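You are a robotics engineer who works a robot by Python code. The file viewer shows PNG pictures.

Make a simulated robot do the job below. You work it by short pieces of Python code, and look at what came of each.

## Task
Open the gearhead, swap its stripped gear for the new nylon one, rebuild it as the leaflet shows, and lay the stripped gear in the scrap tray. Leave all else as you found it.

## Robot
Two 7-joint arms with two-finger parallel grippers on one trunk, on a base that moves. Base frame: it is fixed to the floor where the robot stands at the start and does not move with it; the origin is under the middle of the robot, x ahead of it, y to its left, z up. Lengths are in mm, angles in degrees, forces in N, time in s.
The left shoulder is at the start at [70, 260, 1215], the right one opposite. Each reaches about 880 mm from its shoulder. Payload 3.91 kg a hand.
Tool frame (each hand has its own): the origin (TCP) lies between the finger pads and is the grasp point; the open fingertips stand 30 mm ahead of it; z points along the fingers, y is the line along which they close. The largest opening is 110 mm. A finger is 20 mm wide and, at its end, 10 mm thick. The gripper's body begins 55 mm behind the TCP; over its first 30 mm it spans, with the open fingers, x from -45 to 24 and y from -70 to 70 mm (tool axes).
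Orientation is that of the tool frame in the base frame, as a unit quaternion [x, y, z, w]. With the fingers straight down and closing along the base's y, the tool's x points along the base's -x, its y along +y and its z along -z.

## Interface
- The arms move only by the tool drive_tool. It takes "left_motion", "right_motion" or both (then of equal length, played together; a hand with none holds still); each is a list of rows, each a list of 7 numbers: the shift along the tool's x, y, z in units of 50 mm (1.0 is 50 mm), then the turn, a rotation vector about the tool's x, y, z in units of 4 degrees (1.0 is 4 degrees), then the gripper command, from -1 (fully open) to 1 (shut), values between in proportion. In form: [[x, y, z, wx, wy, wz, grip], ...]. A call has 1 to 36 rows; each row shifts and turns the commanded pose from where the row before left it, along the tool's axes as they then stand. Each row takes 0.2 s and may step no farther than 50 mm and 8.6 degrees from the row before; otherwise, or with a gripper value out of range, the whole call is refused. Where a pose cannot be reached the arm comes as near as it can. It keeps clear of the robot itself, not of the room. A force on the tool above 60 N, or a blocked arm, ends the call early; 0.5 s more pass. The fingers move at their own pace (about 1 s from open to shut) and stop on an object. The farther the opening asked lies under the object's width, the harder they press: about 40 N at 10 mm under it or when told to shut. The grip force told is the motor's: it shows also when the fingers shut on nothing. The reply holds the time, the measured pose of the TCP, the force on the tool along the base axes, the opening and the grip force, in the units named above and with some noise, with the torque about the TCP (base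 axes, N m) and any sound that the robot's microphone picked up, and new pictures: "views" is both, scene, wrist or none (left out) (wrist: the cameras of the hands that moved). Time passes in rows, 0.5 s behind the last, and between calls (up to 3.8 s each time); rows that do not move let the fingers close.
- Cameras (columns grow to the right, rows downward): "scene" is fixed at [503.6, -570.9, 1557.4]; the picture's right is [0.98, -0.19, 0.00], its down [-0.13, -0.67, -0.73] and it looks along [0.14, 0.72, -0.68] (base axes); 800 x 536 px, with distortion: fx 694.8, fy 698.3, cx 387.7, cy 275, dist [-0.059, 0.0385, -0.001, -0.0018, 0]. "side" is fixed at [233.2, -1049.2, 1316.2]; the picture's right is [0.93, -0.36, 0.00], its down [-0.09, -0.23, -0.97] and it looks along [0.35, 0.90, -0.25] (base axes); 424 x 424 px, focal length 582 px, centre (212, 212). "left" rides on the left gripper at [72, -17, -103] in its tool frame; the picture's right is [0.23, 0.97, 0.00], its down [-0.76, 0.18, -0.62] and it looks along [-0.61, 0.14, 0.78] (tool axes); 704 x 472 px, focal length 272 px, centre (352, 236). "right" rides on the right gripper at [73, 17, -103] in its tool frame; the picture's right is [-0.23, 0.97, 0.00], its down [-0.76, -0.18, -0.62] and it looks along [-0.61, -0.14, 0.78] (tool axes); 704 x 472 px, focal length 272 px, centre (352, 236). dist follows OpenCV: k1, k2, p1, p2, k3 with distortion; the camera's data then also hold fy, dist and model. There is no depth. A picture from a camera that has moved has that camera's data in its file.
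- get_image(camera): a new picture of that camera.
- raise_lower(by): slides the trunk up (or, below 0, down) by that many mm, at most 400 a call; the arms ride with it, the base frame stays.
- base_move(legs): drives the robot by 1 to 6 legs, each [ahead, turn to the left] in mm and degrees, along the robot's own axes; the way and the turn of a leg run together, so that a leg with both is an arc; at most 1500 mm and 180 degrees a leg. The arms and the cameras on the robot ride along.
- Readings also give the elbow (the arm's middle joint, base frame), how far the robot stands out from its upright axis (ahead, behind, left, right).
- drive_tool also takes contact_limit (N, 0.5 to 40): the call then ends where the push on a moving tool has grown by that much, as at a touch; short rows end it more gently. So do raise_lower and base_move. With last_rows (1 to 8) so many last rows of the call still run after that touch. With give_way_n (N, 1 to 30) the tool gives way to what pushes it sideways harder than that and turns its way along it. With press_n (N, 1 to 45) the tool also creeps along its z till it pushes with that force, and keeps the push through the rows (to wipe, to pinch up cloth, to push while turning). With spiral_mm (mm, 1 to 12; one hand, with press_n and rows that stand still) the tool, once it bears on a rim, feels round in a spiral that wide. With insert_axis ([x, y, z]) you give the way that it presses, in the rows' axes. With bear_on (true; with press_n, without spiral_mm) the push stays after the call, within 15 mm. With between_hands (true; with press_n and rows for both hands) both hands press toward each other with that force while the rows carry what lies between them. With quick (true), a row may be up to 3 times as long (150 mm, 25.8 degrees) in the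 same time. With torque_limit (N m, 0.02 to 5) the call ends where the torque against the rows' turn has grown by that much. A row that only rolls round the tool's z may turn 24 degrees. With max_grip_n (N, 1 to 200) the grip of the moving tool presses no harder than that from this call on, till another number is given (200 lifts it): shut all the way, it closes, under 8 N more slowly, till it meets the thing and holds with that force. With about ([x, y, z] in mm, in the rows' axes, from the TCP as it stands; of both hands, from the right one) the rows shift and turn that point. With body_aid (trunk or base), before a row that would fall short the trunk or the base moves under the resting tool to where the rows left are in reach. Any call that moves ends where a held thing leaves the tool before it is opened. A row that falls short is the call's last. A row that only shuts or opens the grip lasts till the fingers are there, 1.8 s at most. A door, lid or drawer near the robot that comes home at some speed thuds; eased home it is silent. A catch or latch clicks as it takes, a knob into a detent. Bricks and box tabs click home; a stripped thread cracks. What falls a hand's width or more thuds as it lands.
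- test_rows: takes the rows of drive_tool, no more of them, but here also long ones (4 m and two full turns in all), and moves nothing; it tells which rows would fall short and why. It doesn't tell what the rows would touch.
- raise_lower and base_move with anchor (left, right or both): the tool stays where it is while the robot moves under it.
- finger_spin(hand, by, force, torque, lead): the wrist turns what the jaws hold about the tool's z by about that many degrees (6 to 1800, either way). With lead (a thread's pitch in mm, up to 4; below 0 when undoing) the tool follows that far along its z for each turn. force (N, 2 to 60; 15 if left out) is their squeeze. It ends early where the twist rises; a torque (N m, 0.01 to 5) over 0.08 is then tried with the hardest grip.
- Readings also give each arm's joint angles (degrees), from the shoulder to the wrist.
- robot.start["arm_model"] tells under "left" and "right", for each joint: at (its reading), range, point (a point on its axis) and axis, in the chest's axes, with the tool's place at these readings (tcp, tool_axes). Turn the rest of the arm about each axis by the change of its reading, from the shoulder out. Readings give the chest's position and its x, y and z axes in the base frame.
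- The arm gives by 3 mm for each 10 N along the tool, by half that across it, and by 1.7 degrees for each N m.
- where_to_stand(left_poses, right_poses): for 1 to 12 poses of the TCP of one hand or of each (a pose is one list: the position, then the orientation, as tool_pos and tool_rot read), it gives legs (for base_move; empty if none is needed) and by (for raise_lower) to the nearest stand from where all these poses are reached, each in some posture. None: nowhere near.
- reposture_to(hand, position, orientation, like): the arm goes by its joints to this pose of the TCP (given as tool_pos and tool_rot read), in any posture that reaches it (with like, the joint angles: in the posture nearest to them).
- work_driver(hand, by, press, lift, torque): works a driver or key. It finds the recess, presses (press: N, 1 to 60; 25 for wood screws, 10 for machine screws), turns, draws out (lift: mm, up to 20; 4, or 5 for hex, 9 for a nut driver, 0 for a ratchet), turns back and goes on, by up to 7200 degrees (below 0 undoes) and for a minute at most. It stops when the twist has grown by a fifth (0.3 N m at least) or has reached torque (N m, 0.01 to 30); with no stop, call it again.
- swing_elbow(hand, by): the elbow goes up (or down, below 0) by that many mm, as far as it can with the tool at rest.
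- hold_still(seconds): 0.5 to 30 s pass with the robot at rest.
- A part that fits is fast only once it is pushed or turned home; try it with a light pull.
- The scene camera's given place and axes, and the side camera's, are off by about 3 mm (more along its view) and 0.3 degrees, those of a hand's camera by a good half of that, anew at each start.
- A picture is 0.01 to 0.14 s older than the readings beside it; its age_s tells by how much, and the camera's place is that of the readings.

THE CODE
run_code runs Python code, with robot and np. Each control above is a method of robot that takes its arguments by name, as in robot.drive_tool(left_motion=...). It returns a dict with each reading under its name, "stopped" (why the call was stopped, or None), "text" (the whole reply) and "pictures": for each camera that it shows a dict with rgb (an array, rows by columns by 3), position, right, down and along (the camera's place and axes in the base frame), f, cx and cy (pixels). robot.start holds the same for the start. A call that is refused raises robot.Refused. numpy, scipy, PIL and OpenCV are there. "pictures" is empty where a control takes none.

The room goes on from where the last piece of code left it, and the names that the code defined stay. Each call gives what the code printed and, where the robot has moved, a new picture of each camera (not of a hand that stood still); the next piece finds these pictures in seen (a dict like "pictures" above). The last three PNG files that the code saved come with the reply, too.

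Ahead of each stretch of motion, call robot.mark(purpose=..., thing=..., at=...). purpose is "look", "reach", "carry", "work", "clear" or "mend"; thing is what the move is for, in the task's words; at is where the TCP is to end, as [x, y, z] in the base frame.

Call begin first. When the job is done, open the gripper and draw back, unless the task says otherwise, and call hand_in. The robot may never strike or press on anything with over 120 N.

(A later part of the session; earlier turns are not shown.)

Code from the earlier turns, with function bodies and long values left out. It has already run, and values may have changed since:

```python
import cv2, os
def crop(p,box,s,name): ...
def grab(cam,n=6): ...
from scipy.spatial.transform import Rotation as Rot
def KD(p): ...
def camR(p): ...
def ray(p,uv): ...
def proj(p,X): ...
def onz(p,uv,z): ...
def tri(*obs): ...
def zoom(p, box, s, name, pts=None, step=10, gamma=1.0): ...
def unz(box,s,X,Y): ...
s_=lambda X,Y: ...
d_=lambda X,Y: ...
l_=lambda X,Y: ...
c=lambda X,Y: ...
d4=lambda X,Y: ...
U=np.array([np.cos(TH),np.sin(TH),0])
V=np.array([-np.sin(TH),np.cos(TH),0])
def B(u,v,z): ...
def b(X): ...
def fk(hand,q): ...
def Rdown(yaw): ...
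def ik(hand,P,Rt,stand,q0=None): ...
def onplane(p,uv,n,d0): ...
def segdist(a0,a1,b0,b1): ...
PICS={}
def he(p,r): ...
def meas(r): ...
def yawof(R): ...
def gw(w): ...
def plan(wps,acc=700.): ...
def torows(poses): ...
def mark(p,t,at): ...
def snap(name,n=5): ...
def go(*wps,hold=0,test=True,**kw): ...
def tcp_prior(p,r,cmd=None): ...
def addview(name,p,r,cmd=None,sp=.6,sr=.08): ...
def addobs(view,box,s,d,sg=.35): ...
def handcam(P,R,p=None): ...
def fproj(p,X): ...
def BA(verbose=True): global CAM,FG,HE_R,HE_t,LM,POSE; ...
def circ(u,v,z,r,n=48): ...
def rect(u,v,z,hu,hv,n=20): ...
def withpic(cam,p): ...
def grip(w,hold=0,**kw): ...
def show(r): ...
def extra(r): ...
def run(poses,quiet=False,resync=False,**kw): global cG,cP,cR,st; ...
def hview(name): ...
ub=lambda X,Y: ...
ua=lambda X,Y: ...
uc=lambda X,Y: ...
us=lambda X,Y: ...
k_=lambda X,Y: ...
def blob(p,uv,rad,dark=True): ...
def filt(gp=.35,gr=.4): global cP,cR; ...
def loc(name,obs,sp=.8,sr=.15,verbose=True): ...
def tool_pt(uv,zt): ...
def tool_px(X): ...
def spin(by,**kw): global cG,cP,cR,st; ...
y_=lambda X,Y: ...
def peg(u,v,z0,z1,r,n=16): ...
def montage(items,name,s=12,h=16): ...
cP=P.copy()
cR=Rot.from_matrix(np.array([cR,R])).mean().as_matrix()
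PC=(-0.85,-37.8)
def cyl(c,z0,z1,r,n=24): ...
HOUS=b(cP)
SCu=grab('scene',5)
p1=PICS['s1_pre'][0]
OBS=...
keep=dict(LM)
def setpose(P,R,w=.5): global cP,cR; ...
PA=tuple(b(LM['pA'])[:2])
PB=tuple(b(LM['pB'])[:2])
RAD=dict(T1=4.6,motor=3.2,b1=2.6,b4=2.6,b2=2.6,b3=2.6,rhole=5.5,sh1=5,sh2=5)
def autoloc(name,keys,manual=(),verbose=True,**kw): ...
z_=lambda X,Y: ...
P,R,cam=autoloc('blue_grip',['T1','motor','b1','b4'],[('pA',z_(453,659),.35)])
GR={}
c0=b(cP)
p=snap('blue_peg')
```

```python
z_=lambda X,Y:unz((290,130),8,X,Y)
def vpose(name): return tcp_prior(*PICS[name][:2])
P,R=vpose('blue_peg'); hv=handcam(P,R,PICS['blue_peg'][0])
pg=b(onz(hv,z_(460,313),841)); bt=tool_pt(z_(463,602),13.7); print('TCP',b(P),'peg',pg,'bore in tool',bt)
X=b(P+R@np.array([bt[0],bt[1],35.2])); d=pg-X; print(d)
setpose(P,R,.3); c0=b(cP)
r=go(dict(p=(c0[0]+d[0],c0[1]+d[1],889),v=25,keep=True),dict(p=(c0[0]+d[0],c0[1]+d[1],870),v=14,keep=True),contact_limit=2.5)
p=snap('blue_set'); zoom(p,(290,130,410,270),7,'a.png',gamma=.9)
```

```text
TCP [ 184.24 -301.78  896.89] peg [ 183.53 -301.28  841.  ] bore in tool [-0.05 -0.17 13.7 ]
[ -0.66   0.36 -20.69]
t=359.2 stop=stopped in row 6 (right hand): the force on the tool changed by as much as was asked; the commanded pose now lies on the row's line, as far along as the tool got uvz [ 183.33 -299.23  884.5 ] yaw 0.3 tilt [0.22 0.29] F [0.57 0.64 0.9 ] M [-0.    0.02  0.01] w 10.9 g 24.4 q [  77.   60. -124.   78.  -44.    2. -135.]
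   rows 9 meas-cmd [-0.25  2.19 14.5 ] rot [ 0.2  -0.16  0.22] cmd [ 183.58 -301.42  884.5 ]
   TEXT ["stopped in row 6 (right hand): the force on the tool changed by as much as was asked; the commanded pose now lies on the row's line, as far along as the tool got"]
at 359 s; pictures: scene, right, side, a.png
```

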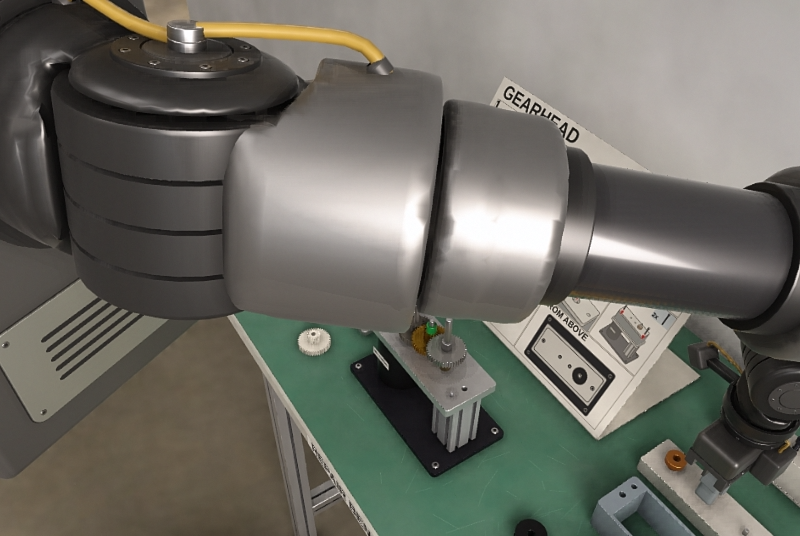

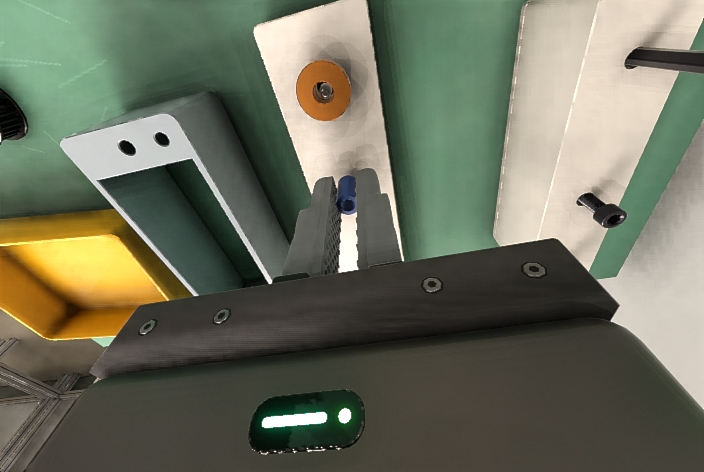

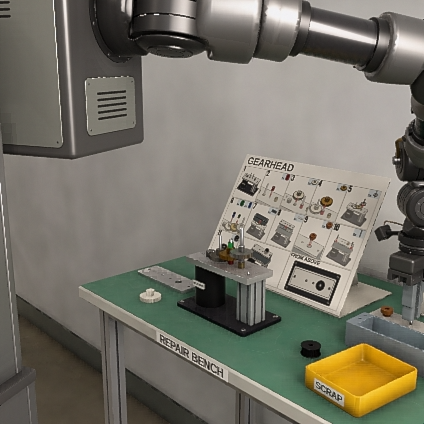

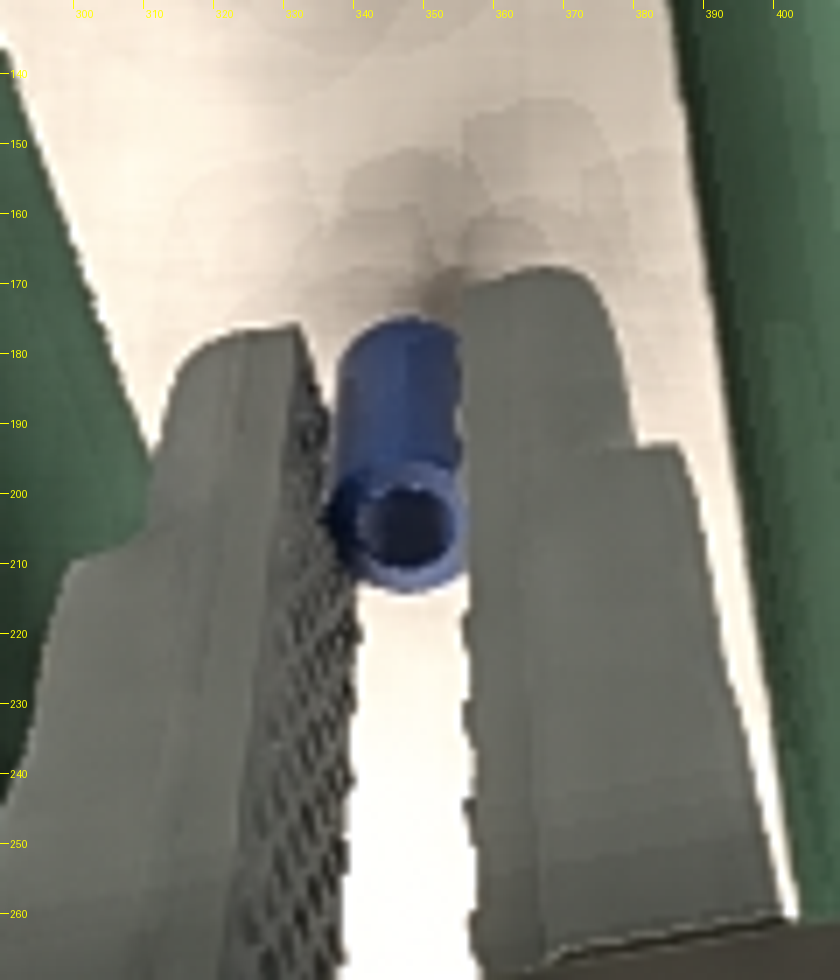

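```python
def colblob(p,uv,rad,fn):
    a=p['rgb'].astype(float); x0,y0=uv
    for it in range(3):
        Y,X=np.mgrid[max(0,int(y0-rad)):int(y0+rad+1),int(x0-rad):int(x0+rad+1)]; w=fn(a[Y,X]); 
        from scipy.ndimage import binary_fill_holes
        w=np.maximum(w,cv2.erode(binary_fill_holes(w>.5).astype(np.uint8),np.ones((3,3),np.uint8)))
        x0,y0=(w*X).sum()/w.sum(),(w*Y).sum()/w.sum()
    return np.array([x0,y0])
orange=lambda a:np.clip(((a[...,0]-a[...,2])-40)/60,0,1)
p0=PICS['blue_peg'][0]; p1=PICS['blue_set'][0]
f0=[colblob(p0,(322,81),36,orange),blob(p0,(140,134),12),blob(p0,(172,126),11)]
f1=[colblob(p1,(323,91),38,orange),blob(p1,(127,148),12),blob(p1,(162,139),11)]
P0,R0_=vpose('blue_peg'); hv=handcam(P0,R0_,p0)
Xs=[onz(hv,f0[0],857),onz(hv,f0[1],866),onz(hv,f0[2],866)]; print([b(x) for x in Xs])
P1,R1,c1=loc('blue_set',[(X,q,.25) for X,q in zip(Xs,f1)],sp=2,sr=.08)
print('spacer bottom',b(P1+R1@np.array([bt[0],bt[1],35.2])),'peg',pg)
```

```text
[array([ 184.16, -249.32,  857.  ]), array([  92.13, -250.7 ,  866.  ]), array([ 109.89, -250.81,  866.  ])]
loc [ 183.39 -299.8   883.83] yaw 0.27 tilt [0.17 0.25] prior [ 183.2  -299.23  884.52] res [ 0.   0.1 -0.1 -0.4  0.1  0.2]
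spacer bottom [ 183.32 -299.7   848.63] peg [ 183.53 -301.28  841.  ]
at 359 s; pictures: none, as the robot has not moved
```

```python
mark('carry','blue spacer',(183.5,-301.3,876))
setpose(P1,R1,.3); c0=b(cP); d=np.array([0.2,-1.55])
r=go(dict(p=(c0[0]+d[0],c0[1]+d[1],c0[2]+.4),v=8,keep=True),dict(p=(c0[0]+d[0],c0[1]+d[1],870),v=12,keep=True),contact_limit=2.5)
p=snap('blue_set2'); zoom(p,(290,130,410,270),7,'a.png',gamma=.9)
```

```text
t=361.1 stop=stopped in row 7 (right hand): the force on the tool changed by as much as was asked; the commanded pose now lies on the row's line, as far along as the tool got uvz [ 183.91 -300.75  875.9 ] yaw 0.3 tilt [0.12 0.22] F [0.18 0.47 0.8 ] M [0.   0.01 0.01] w 10.9 g 24.4 q [  76.   60. -124.   77.  -43.    2. -136.]
   rows 8 meas-cmd [0.32 0.6  5.9 ] rot [ 0.08 -0.03  0.16] cmd [ 183.59 -301.35  875.9 ]
   TEXT ["stopped in row 7 (right hand): the force on the tool changed by as much as was asked; the commanded pose now lies on the row's line, as far along as the tool got"]
at 361 s; pictures: scene, right, side, a.png
```

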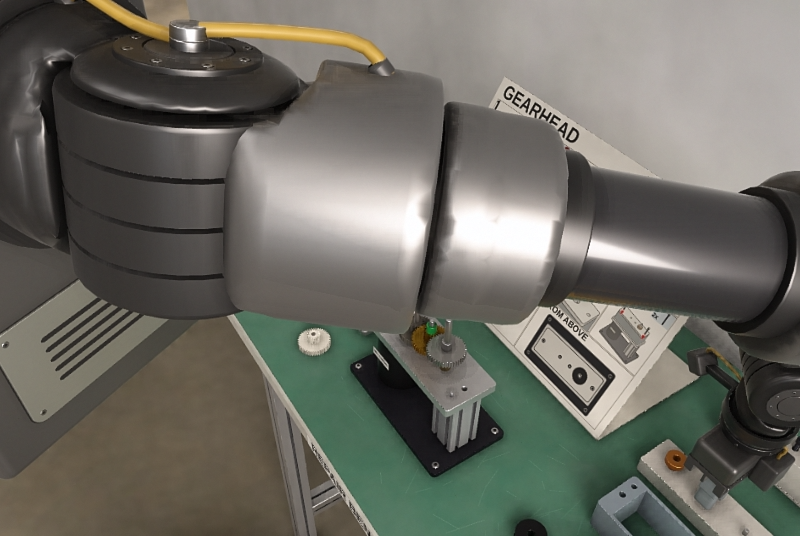

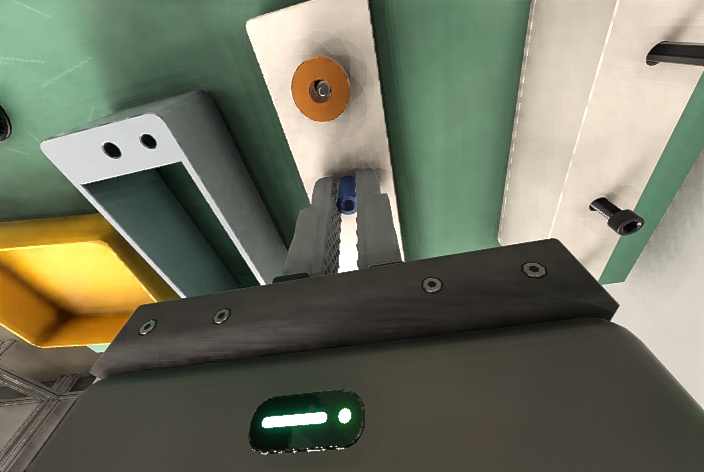

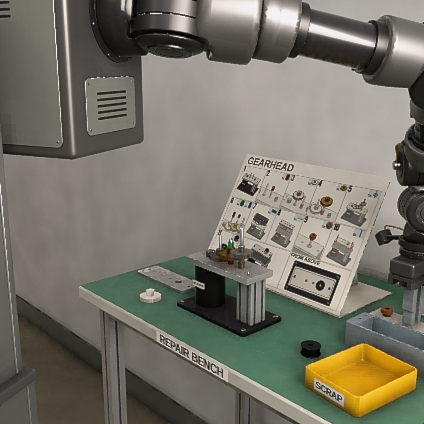

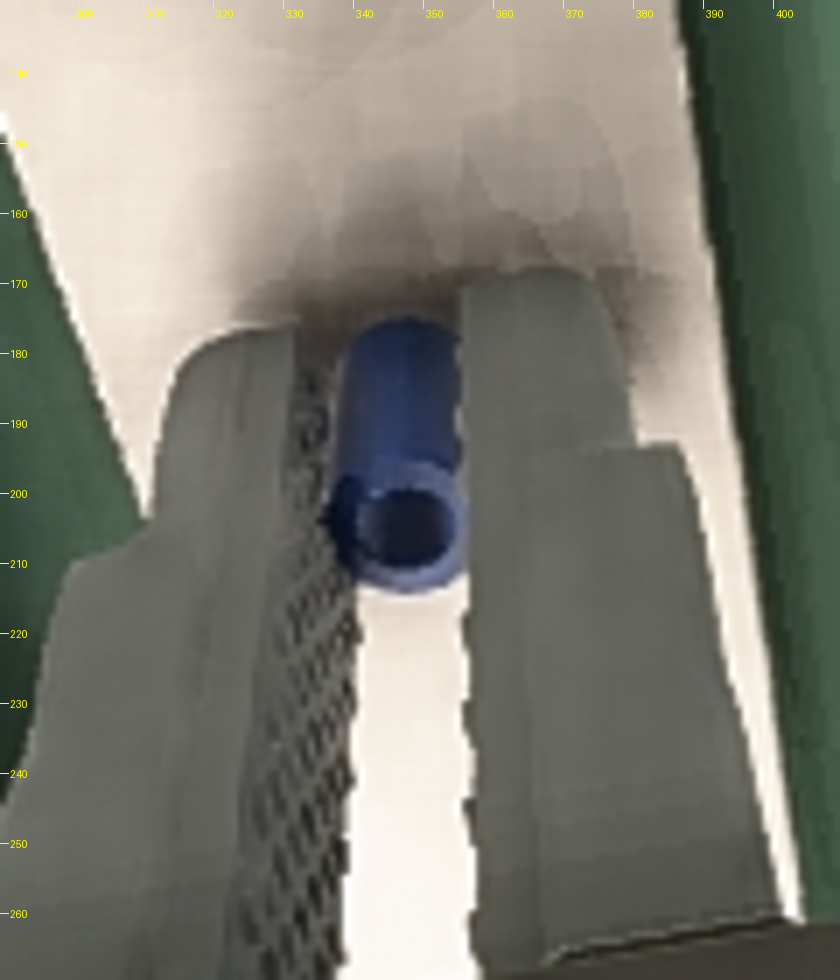

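```python
filt(.3,.3); BLUE=b(cP); print(BLUE)
mark('clear','blue spacer',(183.5,-301,920))
r=grip(24,quiet=True); p=snap('blue_rel')
mark('reach','green spacer',(PB[0],PB[1],992))
c0=b(cP)
r=go(dict(p=(c0[0],c0[1],915),v=160,keep=True),dict(p=(c0[0]-40,c0[1]+30,1060),r=70),dict(p=(PB[0],PB[1],1062),yaw=0,r=20),dict(p=(PB[0],PB[1],1022),v=120),dict(p=(PB[0],PB[1],1012),v=25))
p=snap('green_pre'); zoom(p,(250,20,450,280),5,'a.png',gamma=.8)
```

```text
[ 183.69 -301.17  875.9 ]
t=365.3 stop=None uvz [  -1.1    -5.58 1009.2 ] yaw -0.4 tilt [-0.03 -0.16] F [ 0.47 -0.18 -0.4 ] M [-0.01 -0.01  0.01] w 23.9 g 0.0 q [  92.   29. -118.  126.  -66.  -14.  -62.]
   rows 16 meas-cmd [-0.43  2.12 -2.8 ] rot [-0.16  0.03 -0.36] cmd [  -0.67   -7.7  1012.  ]
at 365 s; pictures: scene, right, side, a.png
```

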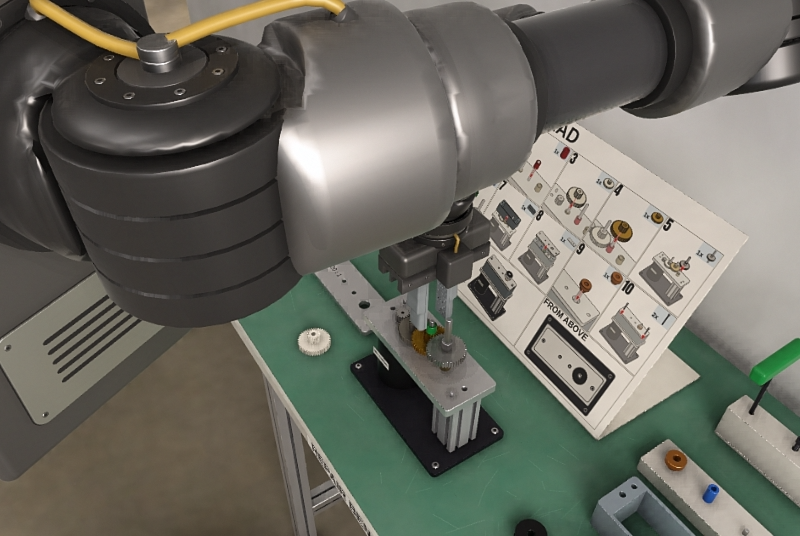

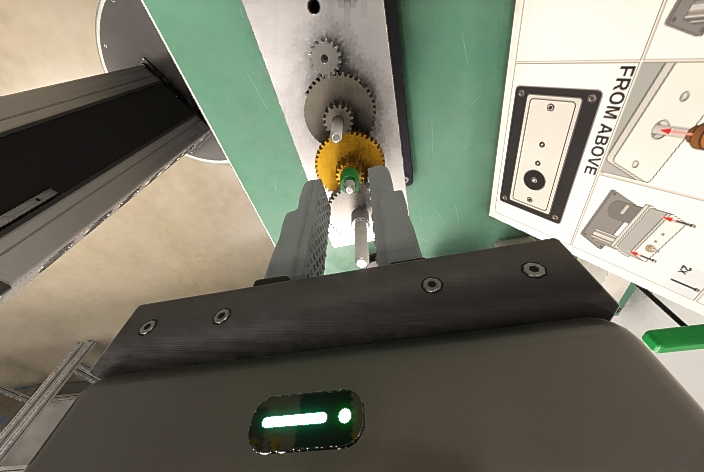

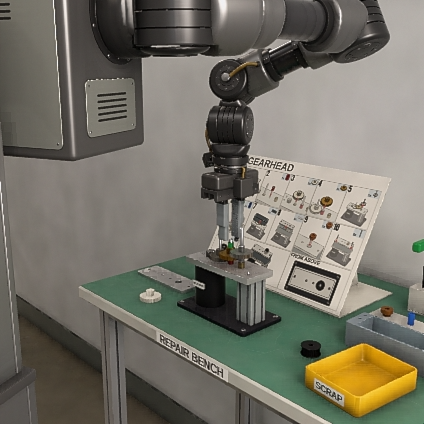

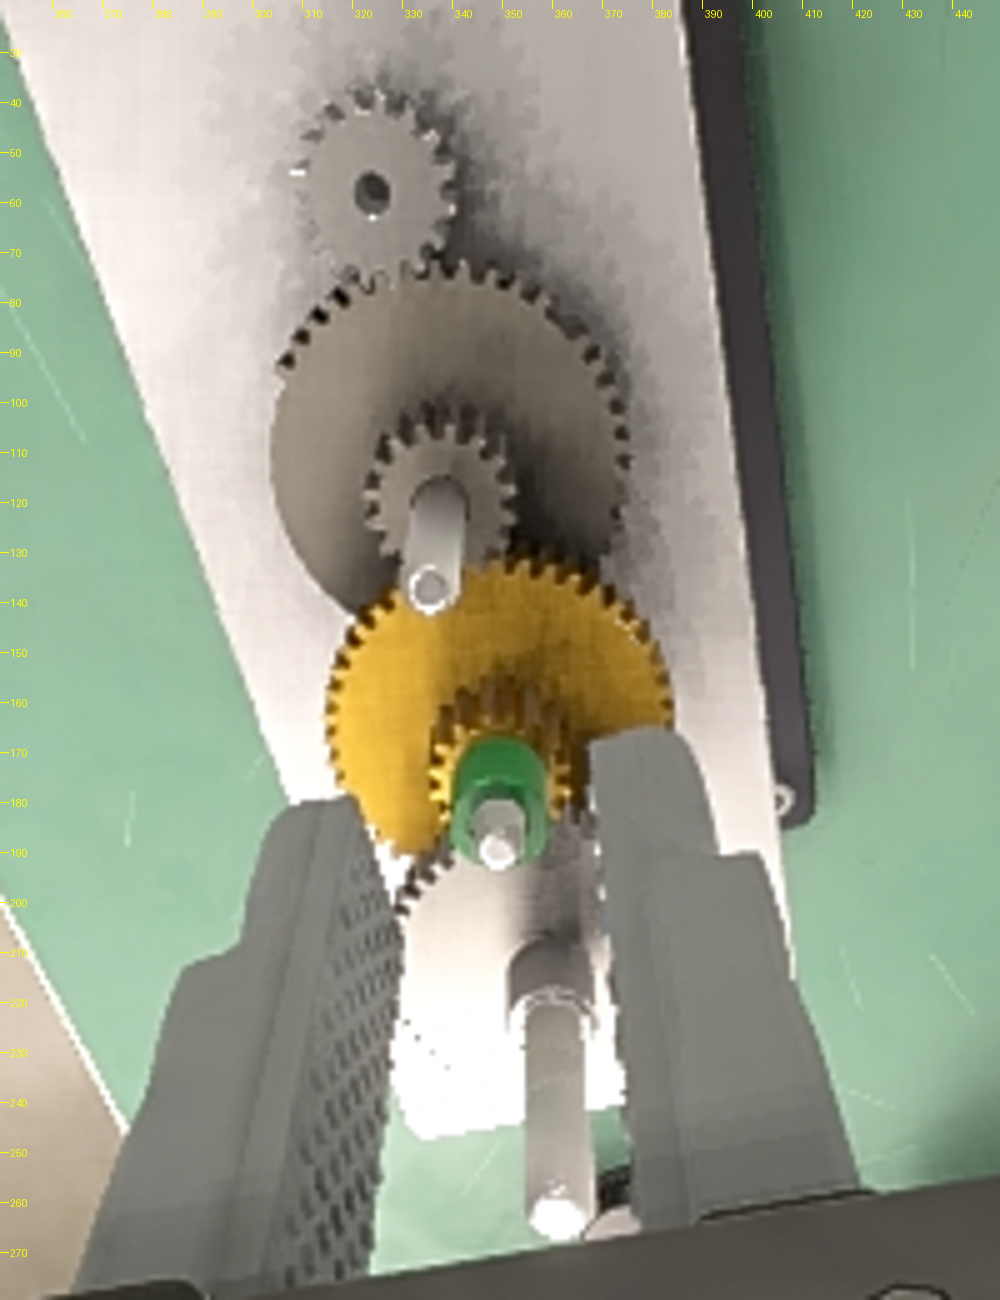

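```python
CH=[]   # chain of (relative motion in tool axes, reading)
_run=run
def run(poses,**kw):
    P0,R0_=cP.copy(),cR.copy(); r=_run(poses,**kw)
    CH.append(dict(dp=R0_.T@(cP-P0),dR=R0_.T@cR,r=r,stop=r['stopped'])); return r
z_=lambda X,Y:unz((250,20),5,X,Y)
P,R,cam=autoloc('green_pre',['motor'],[('pA',z_(429,587),.3),('pB',z_(497,849),.3),('b3',z_(782,800),.4),('shaft2',z_(558,1217),.6)])
setpose(P,R,.3)
r=go(dict(p=(PB[0],PB[1],992.3),yaw=0,v=40))
p=snap('green_low'); zoom(p,(250,20,450,280),5,'a.png',gamma=.8)
```

```text
loc [  -0.83   -6.24 1010.12] yaw -0.38 tilt [-0.14 -0.08] prior [  -1.16   -5.94 1009.54] res [-0.2  0.3  0.6 -0.2 -1.1 -0.4  0.2  0.8  0.  -0.4]
t=366.4 stop=None uvz [  0.38  -7.55 993.7 ] yaw -0.4 tilt [-0.03 -0.16] F [-0.82  0.64  1.  ] M [-0.03  0.    0.02] w 23.9 g 0.0 q [  90.   30. -119.  124.  -66.  -16.  -64.]
   rows 3 meas-cmd [1.05 0.14 1.4 ] rot [-0.16  0.03 -0.36] cmd [ -0.67  -7.7  992.3 ]
at 366 s; pictures: scene, right, side, a.png
```

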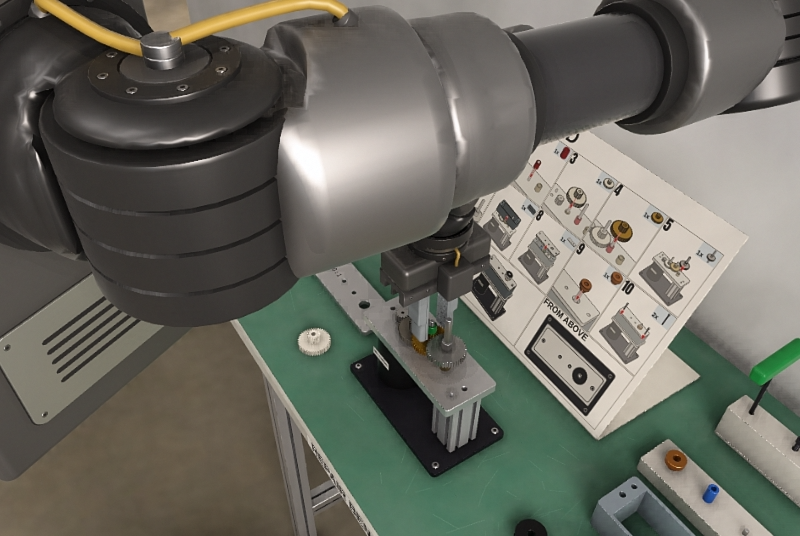

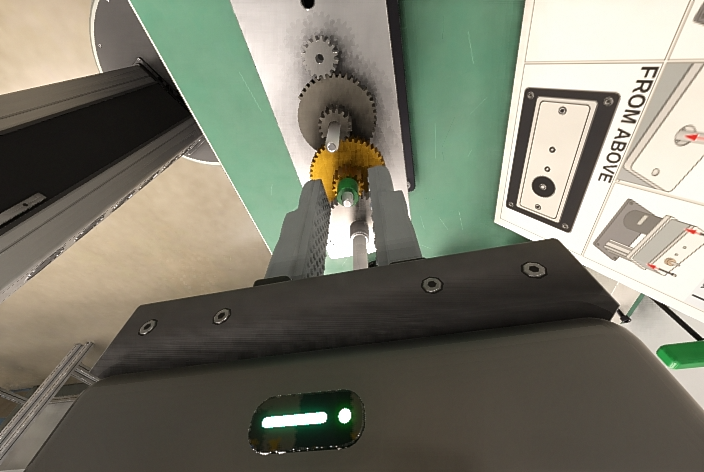

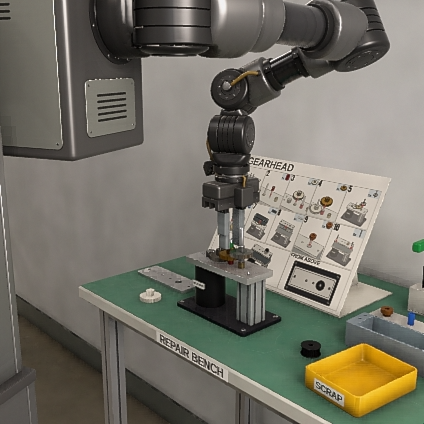

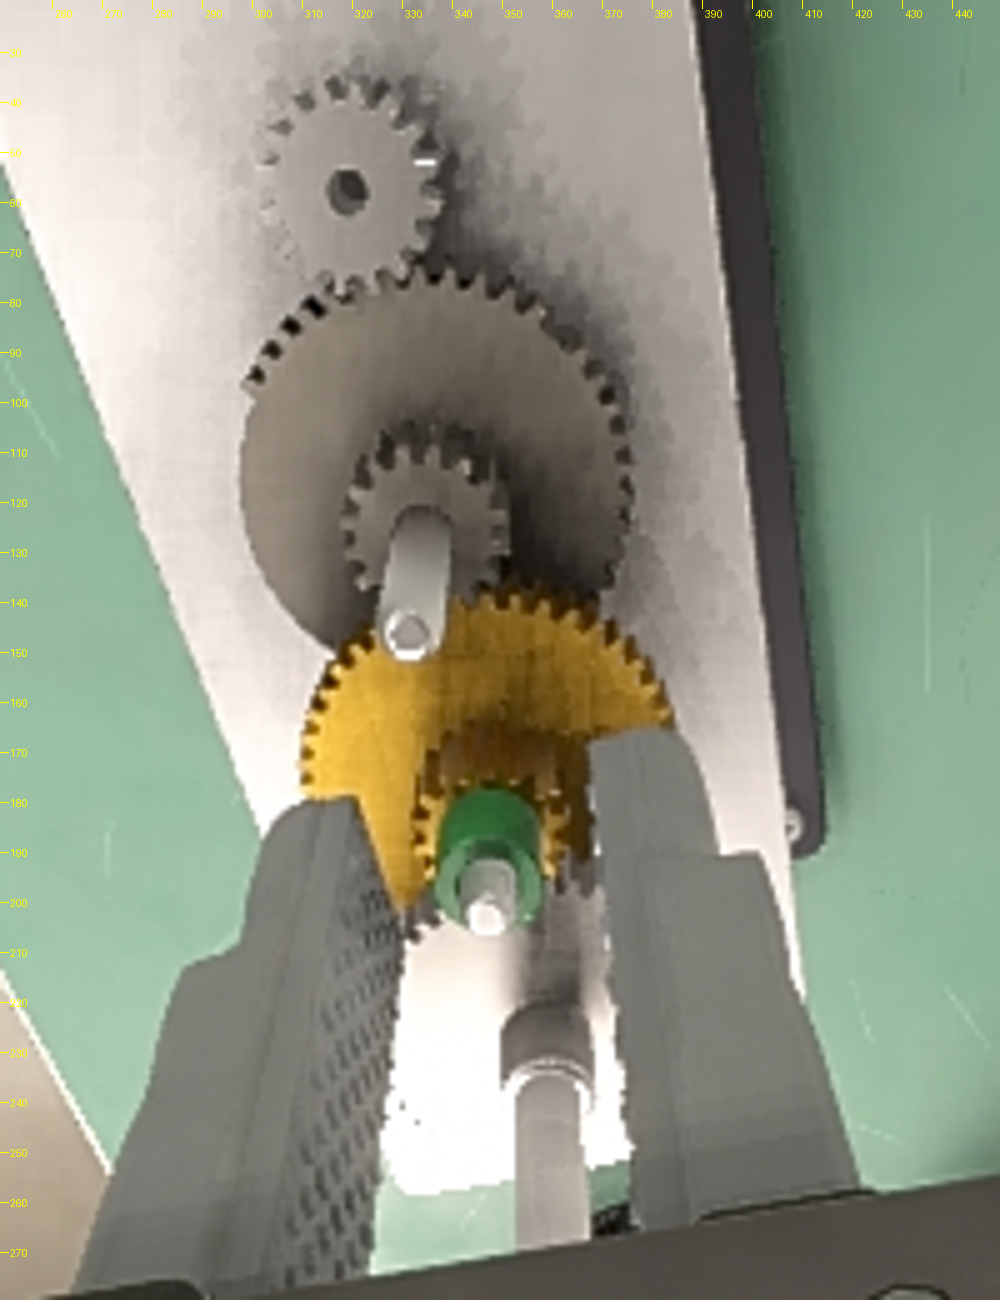

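```python
P,R,cam=autoloc('green_low',['motor'],[('pA',z_(408,633),.3),('pB',z_(484,914),.3),('b3',z_(792,824),.4)])
r=grip(0,max_grip_n=25)
p=snap('green_grip'); zoom(p,(290,130,410,260),7,'b.png',gamma=.8)
GR['green']=(P,R); print('pin in tool',R.T@(B(*PB,959.5)-P))
cP=(cP+P)/2; c0=b(cP)
mark('carry','green spacer',(183.3,-351.6,874))
r=go(dict(p=(c0[0],c0[1],1020),v=70,keep=True),dict(p=(c0[0],c0[1],1068),r=22,keep=True),dict(p=(183.3,-351.4,1020),yaw=0,r=70),dict(p=(183.3,-351.4,903),v=150),dict(p=(183.3,-351.4,892),v=25))
p=snap('green_peg'); zoom(p,(290,130,410,270),8,'a.png',gamma=.9)
```

```text
loc [ -0.17  -7.98 993.73] yaw -0.41 tilt [-0.26 -0.2 ] prior [  0.21  -7.76 993.64] res [-0.7  0.   1.5 -0.1 -1.7  0.6 -0.3 -0.2]
t=367.9 stop=None uvz [  0.44  -7.68 993.5 ] yaw -0.4 tilt [-0.03 -0.16] F [-0.29  0.11  0.15] M [-0.    0.04 -0.02] w 11.0 g 23.9 q [  90.   30. -119.  124.  -66.  -16.  -65.]
   rows 1 meas-cmd [1.11 0.01 1.2 ] rot [-0.16  0.03 -0.36] cmd [ -0.67  -7.7  992.3 ]
pin in tool [ 0.4  -0.35 34.24]
t=372.1 stop=None uvz [ 184.14 -352.47  892.3 ] yaw -0.4 tilt [-0.03 -0.16] F [-0.65  0.25 -0.6 ] M [0.   0.01 0.01] w 11.0 g 24.1 q [  78.   65. -125.   76.  -44.    5. -141.]
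   rows 19 meas-cmd [ 0.84 -1.07  0.3 ] rot [-0.16  0.03 -0.36] cmd [ 183.3 -351.4  892. ]
at 372 s; pictures: scene, right, side, b.png, a.png
```

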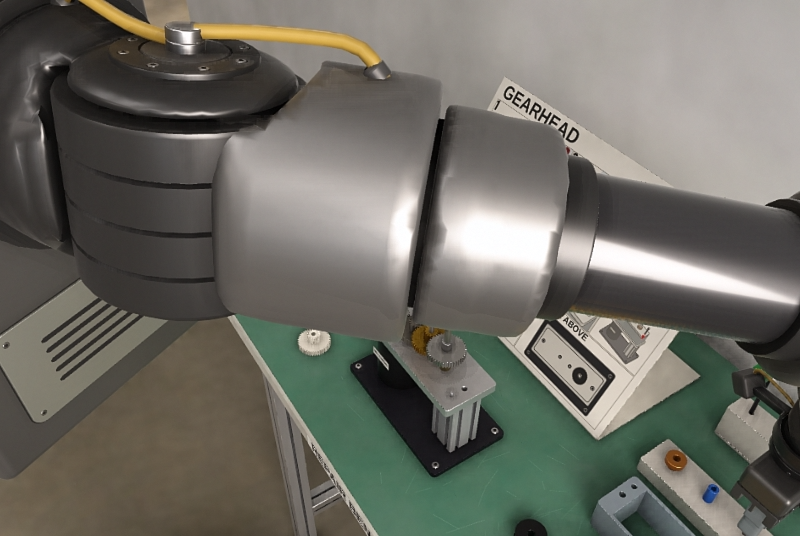

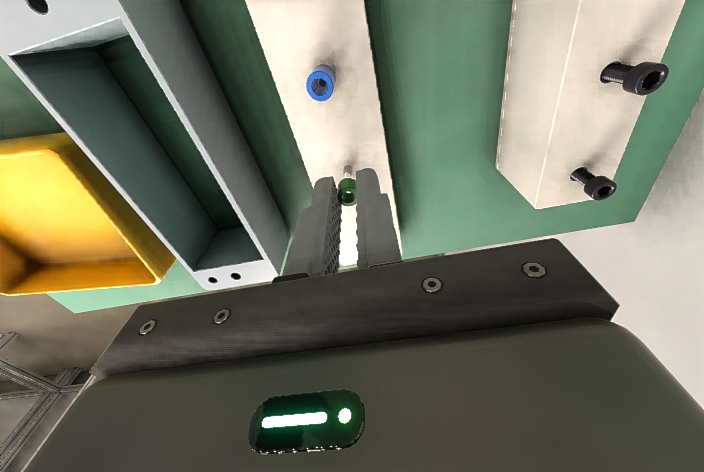

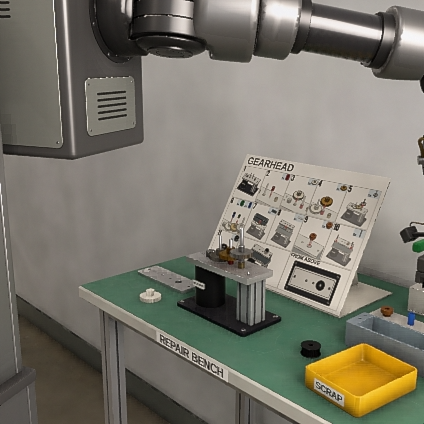

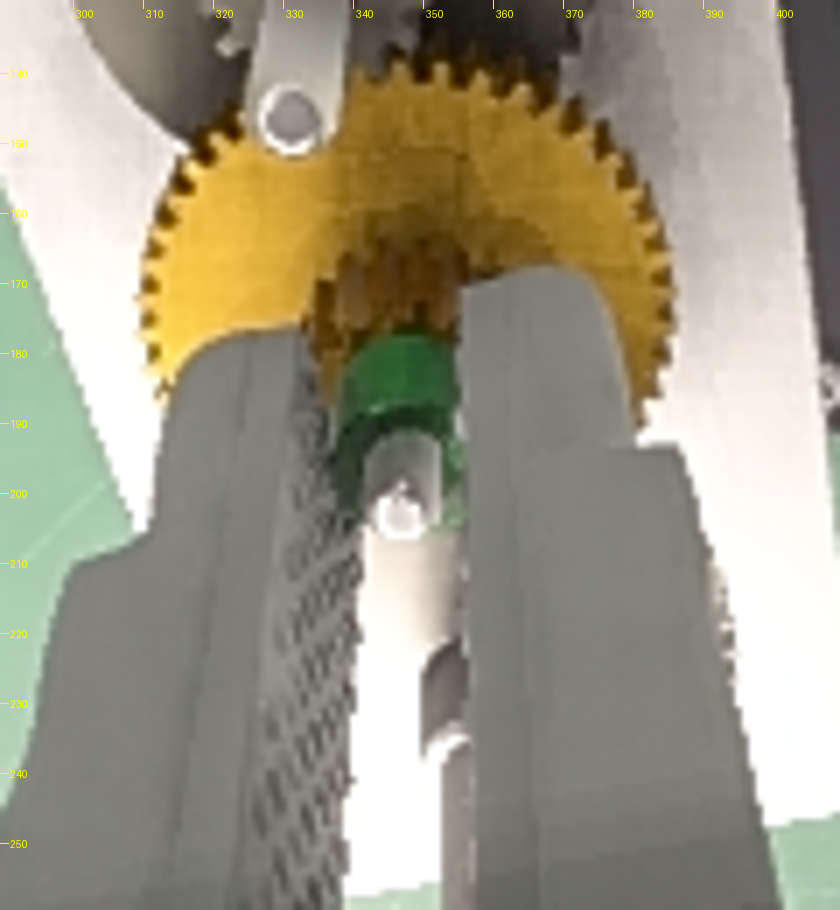

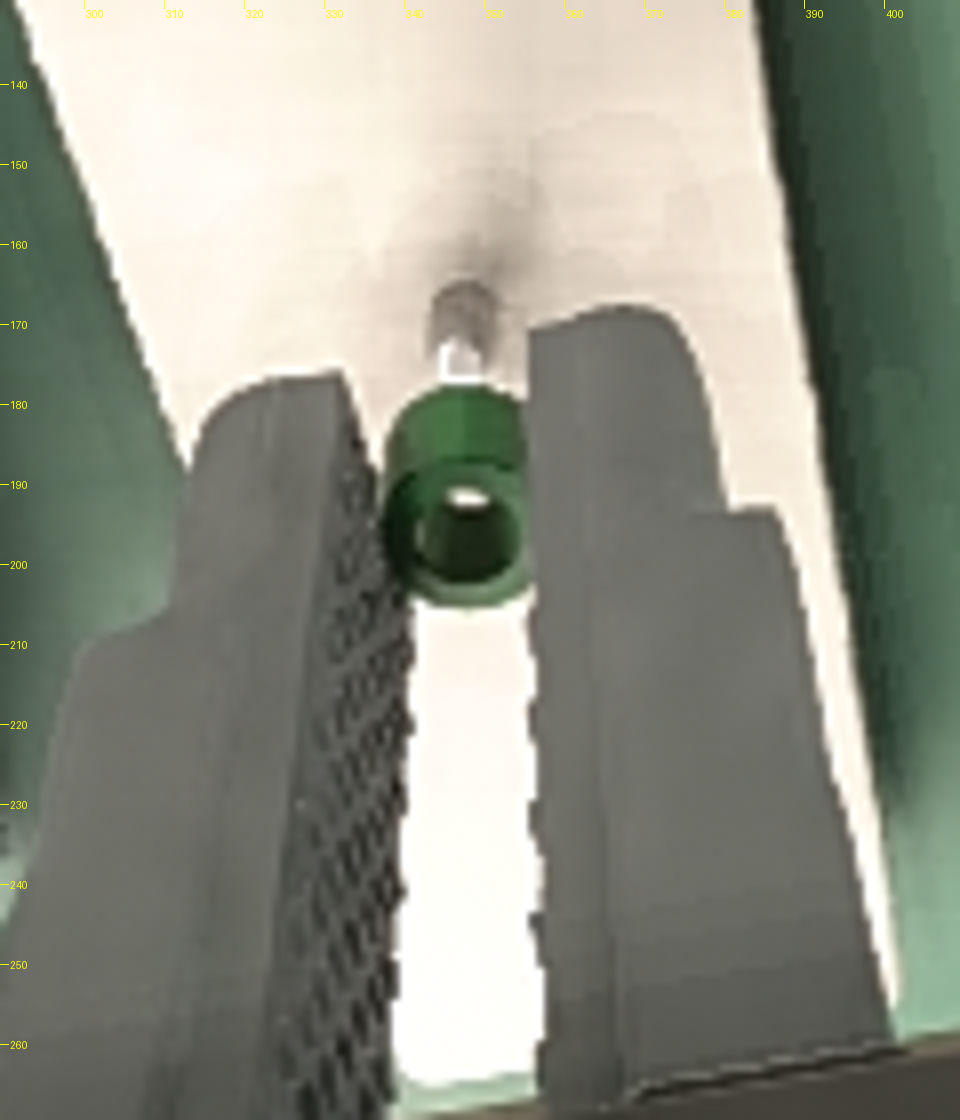

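```python
z_=lambda X,Y:unz((290,130),8,X,Y)
P,R=vpose('green_peg'); hv=handcam(P,R,PICS['green_peg'][0])
pg=b(onz(hv,z_(465,313),841)); bt=tool_pt(z_(467,535),22.5); print('TCP',b(P),'peg',pg,'bore in tool',bt)
X=b(P+R@np.array([bt[0],bt[1],34])); d=pg-X; print(d)
setpose(P,R,.2); c0=b(cP)
r=go(dict(p=(c0[0]+d[0],c0[1]+d[1],887),v=20,keep=True),dict(p=(c0[0]+d[0],c0[1]+d[1],869),v=14,keep=True),contact_limit=2.5)
p=snap('green_set'); zoom(p,(290,130,410,270),7,'a.png',gamma=.9)
```

```text
TCP [ 184.   -352.69  892.3 ] peg [ 183.97 -350.67  841.  ] bore in tool [-0.37 -0.09 22.5 ]
[  0.11   2.48 -17.31]
t=374.2 stop=stopped in row 8 (right hand): the force on the tool changed by as much as was asked; the commanded pose now lies on the row's line, as far along as the tool got uvz [ 183.3  -351.06  876.4 ] yaw -0.3 tilt [-0.03 -0.16] F [-1.1   0.21 -0.4 ] M [-0.01 -0.01 -0.01] w 11.0 g 23.3 q [  75.   63. -125.   73.  -42.    6. -141.]
   rows 9 meas-cmd [-0.81 -0.86  7.4 ] rot [-0.13  0.01 -0.2 ] cmd [ 184.11 -350.2   876.4 ]
   TEXT ["stopped in row 8 (right hand): the force on the tool changed by as much as was asked; the commanded pose now lies on the row's line, as far along as the tool got"]
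at 374 s; pictures: scene, right, side, a.png
```

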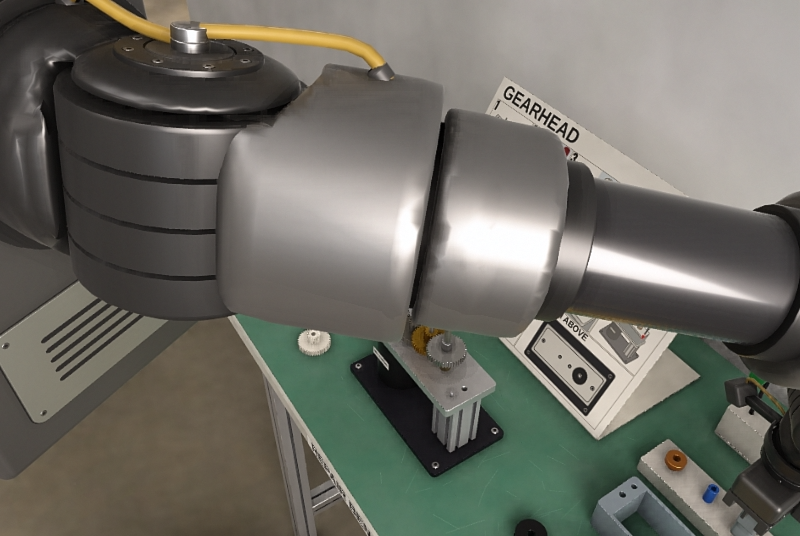

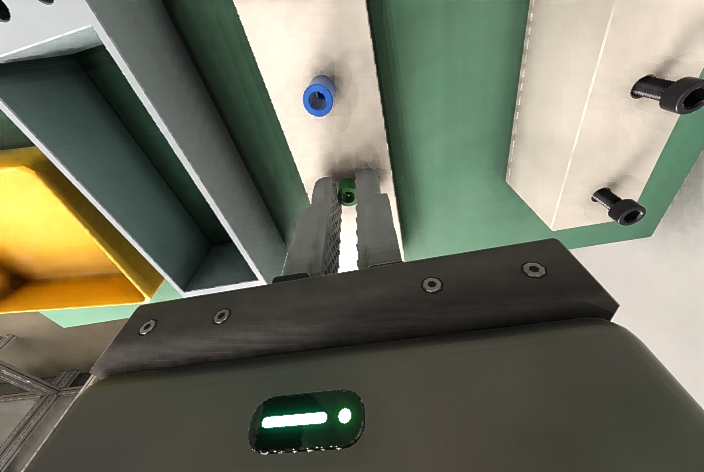

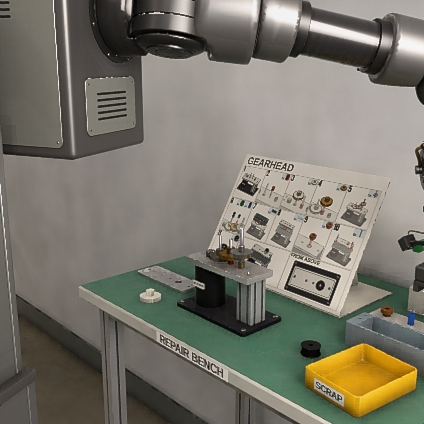

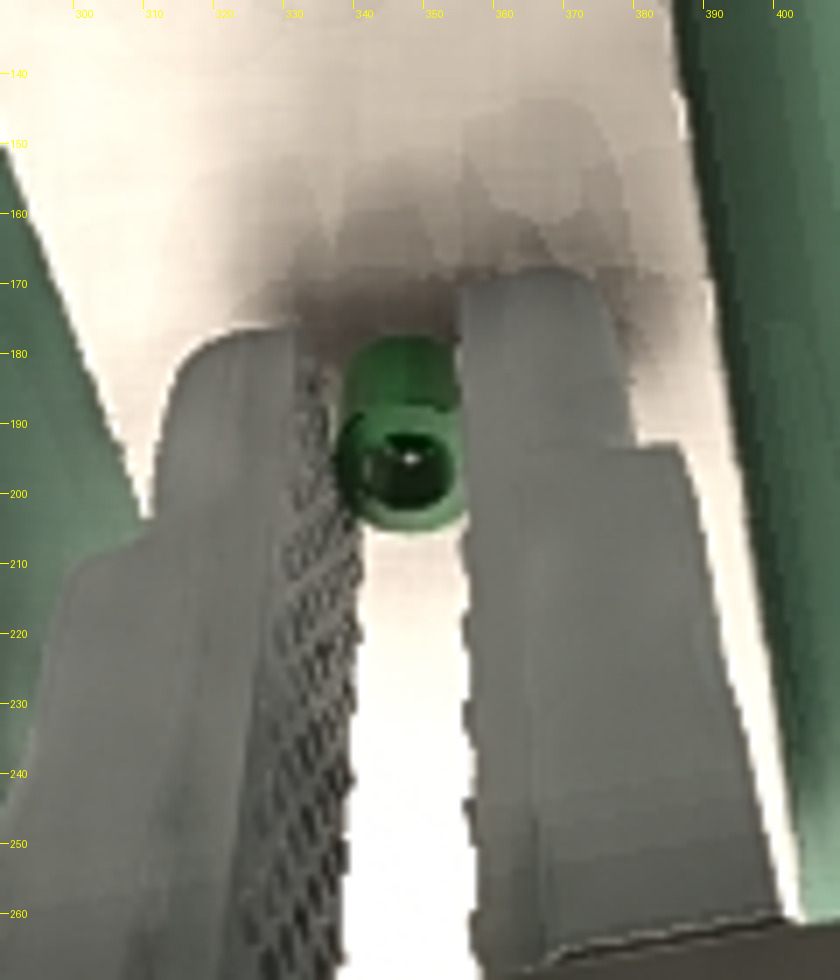

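```python
filt(.4,.2); GREEN=b(cP); print(GREEN)
mark('clear','green spacer',(183.7,-350.5,920))
r=grip(24,quiet=True); p=snap('green_rel')
mark('reach','output gear',(PC[0],PC[1],1005))
c0=b(cP)
r=go(dict(p=(c0[0],c0[1],915),v=160,keep=True),dict(p=(c0[0]-40,c0[1]+30,1060),r=70),dict(p=(PC[0],PC[1],1066),yaw=0,r=20),dict(p=(PC[0],PC[1],1032),v=120),dict(p=(PC[0],PC[1],1024),v=25))
p=snap('out_pre'); zoom(p,(250,0,450,260),5,'a.png',gamma=.8)
SCu=grab('scene',5); SC_out=SCu; zoom(SCu,(355,270,505,420),8,'c.png',gamma=.8)
```

```text
[ 183.78 -350.55  876.4 ]
t=378.4 stop=None uvz [   0.03  -36.82 1022.8 ] yaw -0.3 tilt [-0.03 -0.16] F [-0.84  0.33  0.6 ] M [0.01 0.04 0.02] w 23.9 g 0.0 q [  93.   35. -119.  130.  -67.  -15.  -64.]
   rows 16 meas-cmd [ 0.88  0.98 -1.2 ] rot [-0.16  0.03 -0.27] cmd [  -0.85  -37.8  1024.  ]
at 378 s; pictures: scene, right, side, a.png, c.png
```

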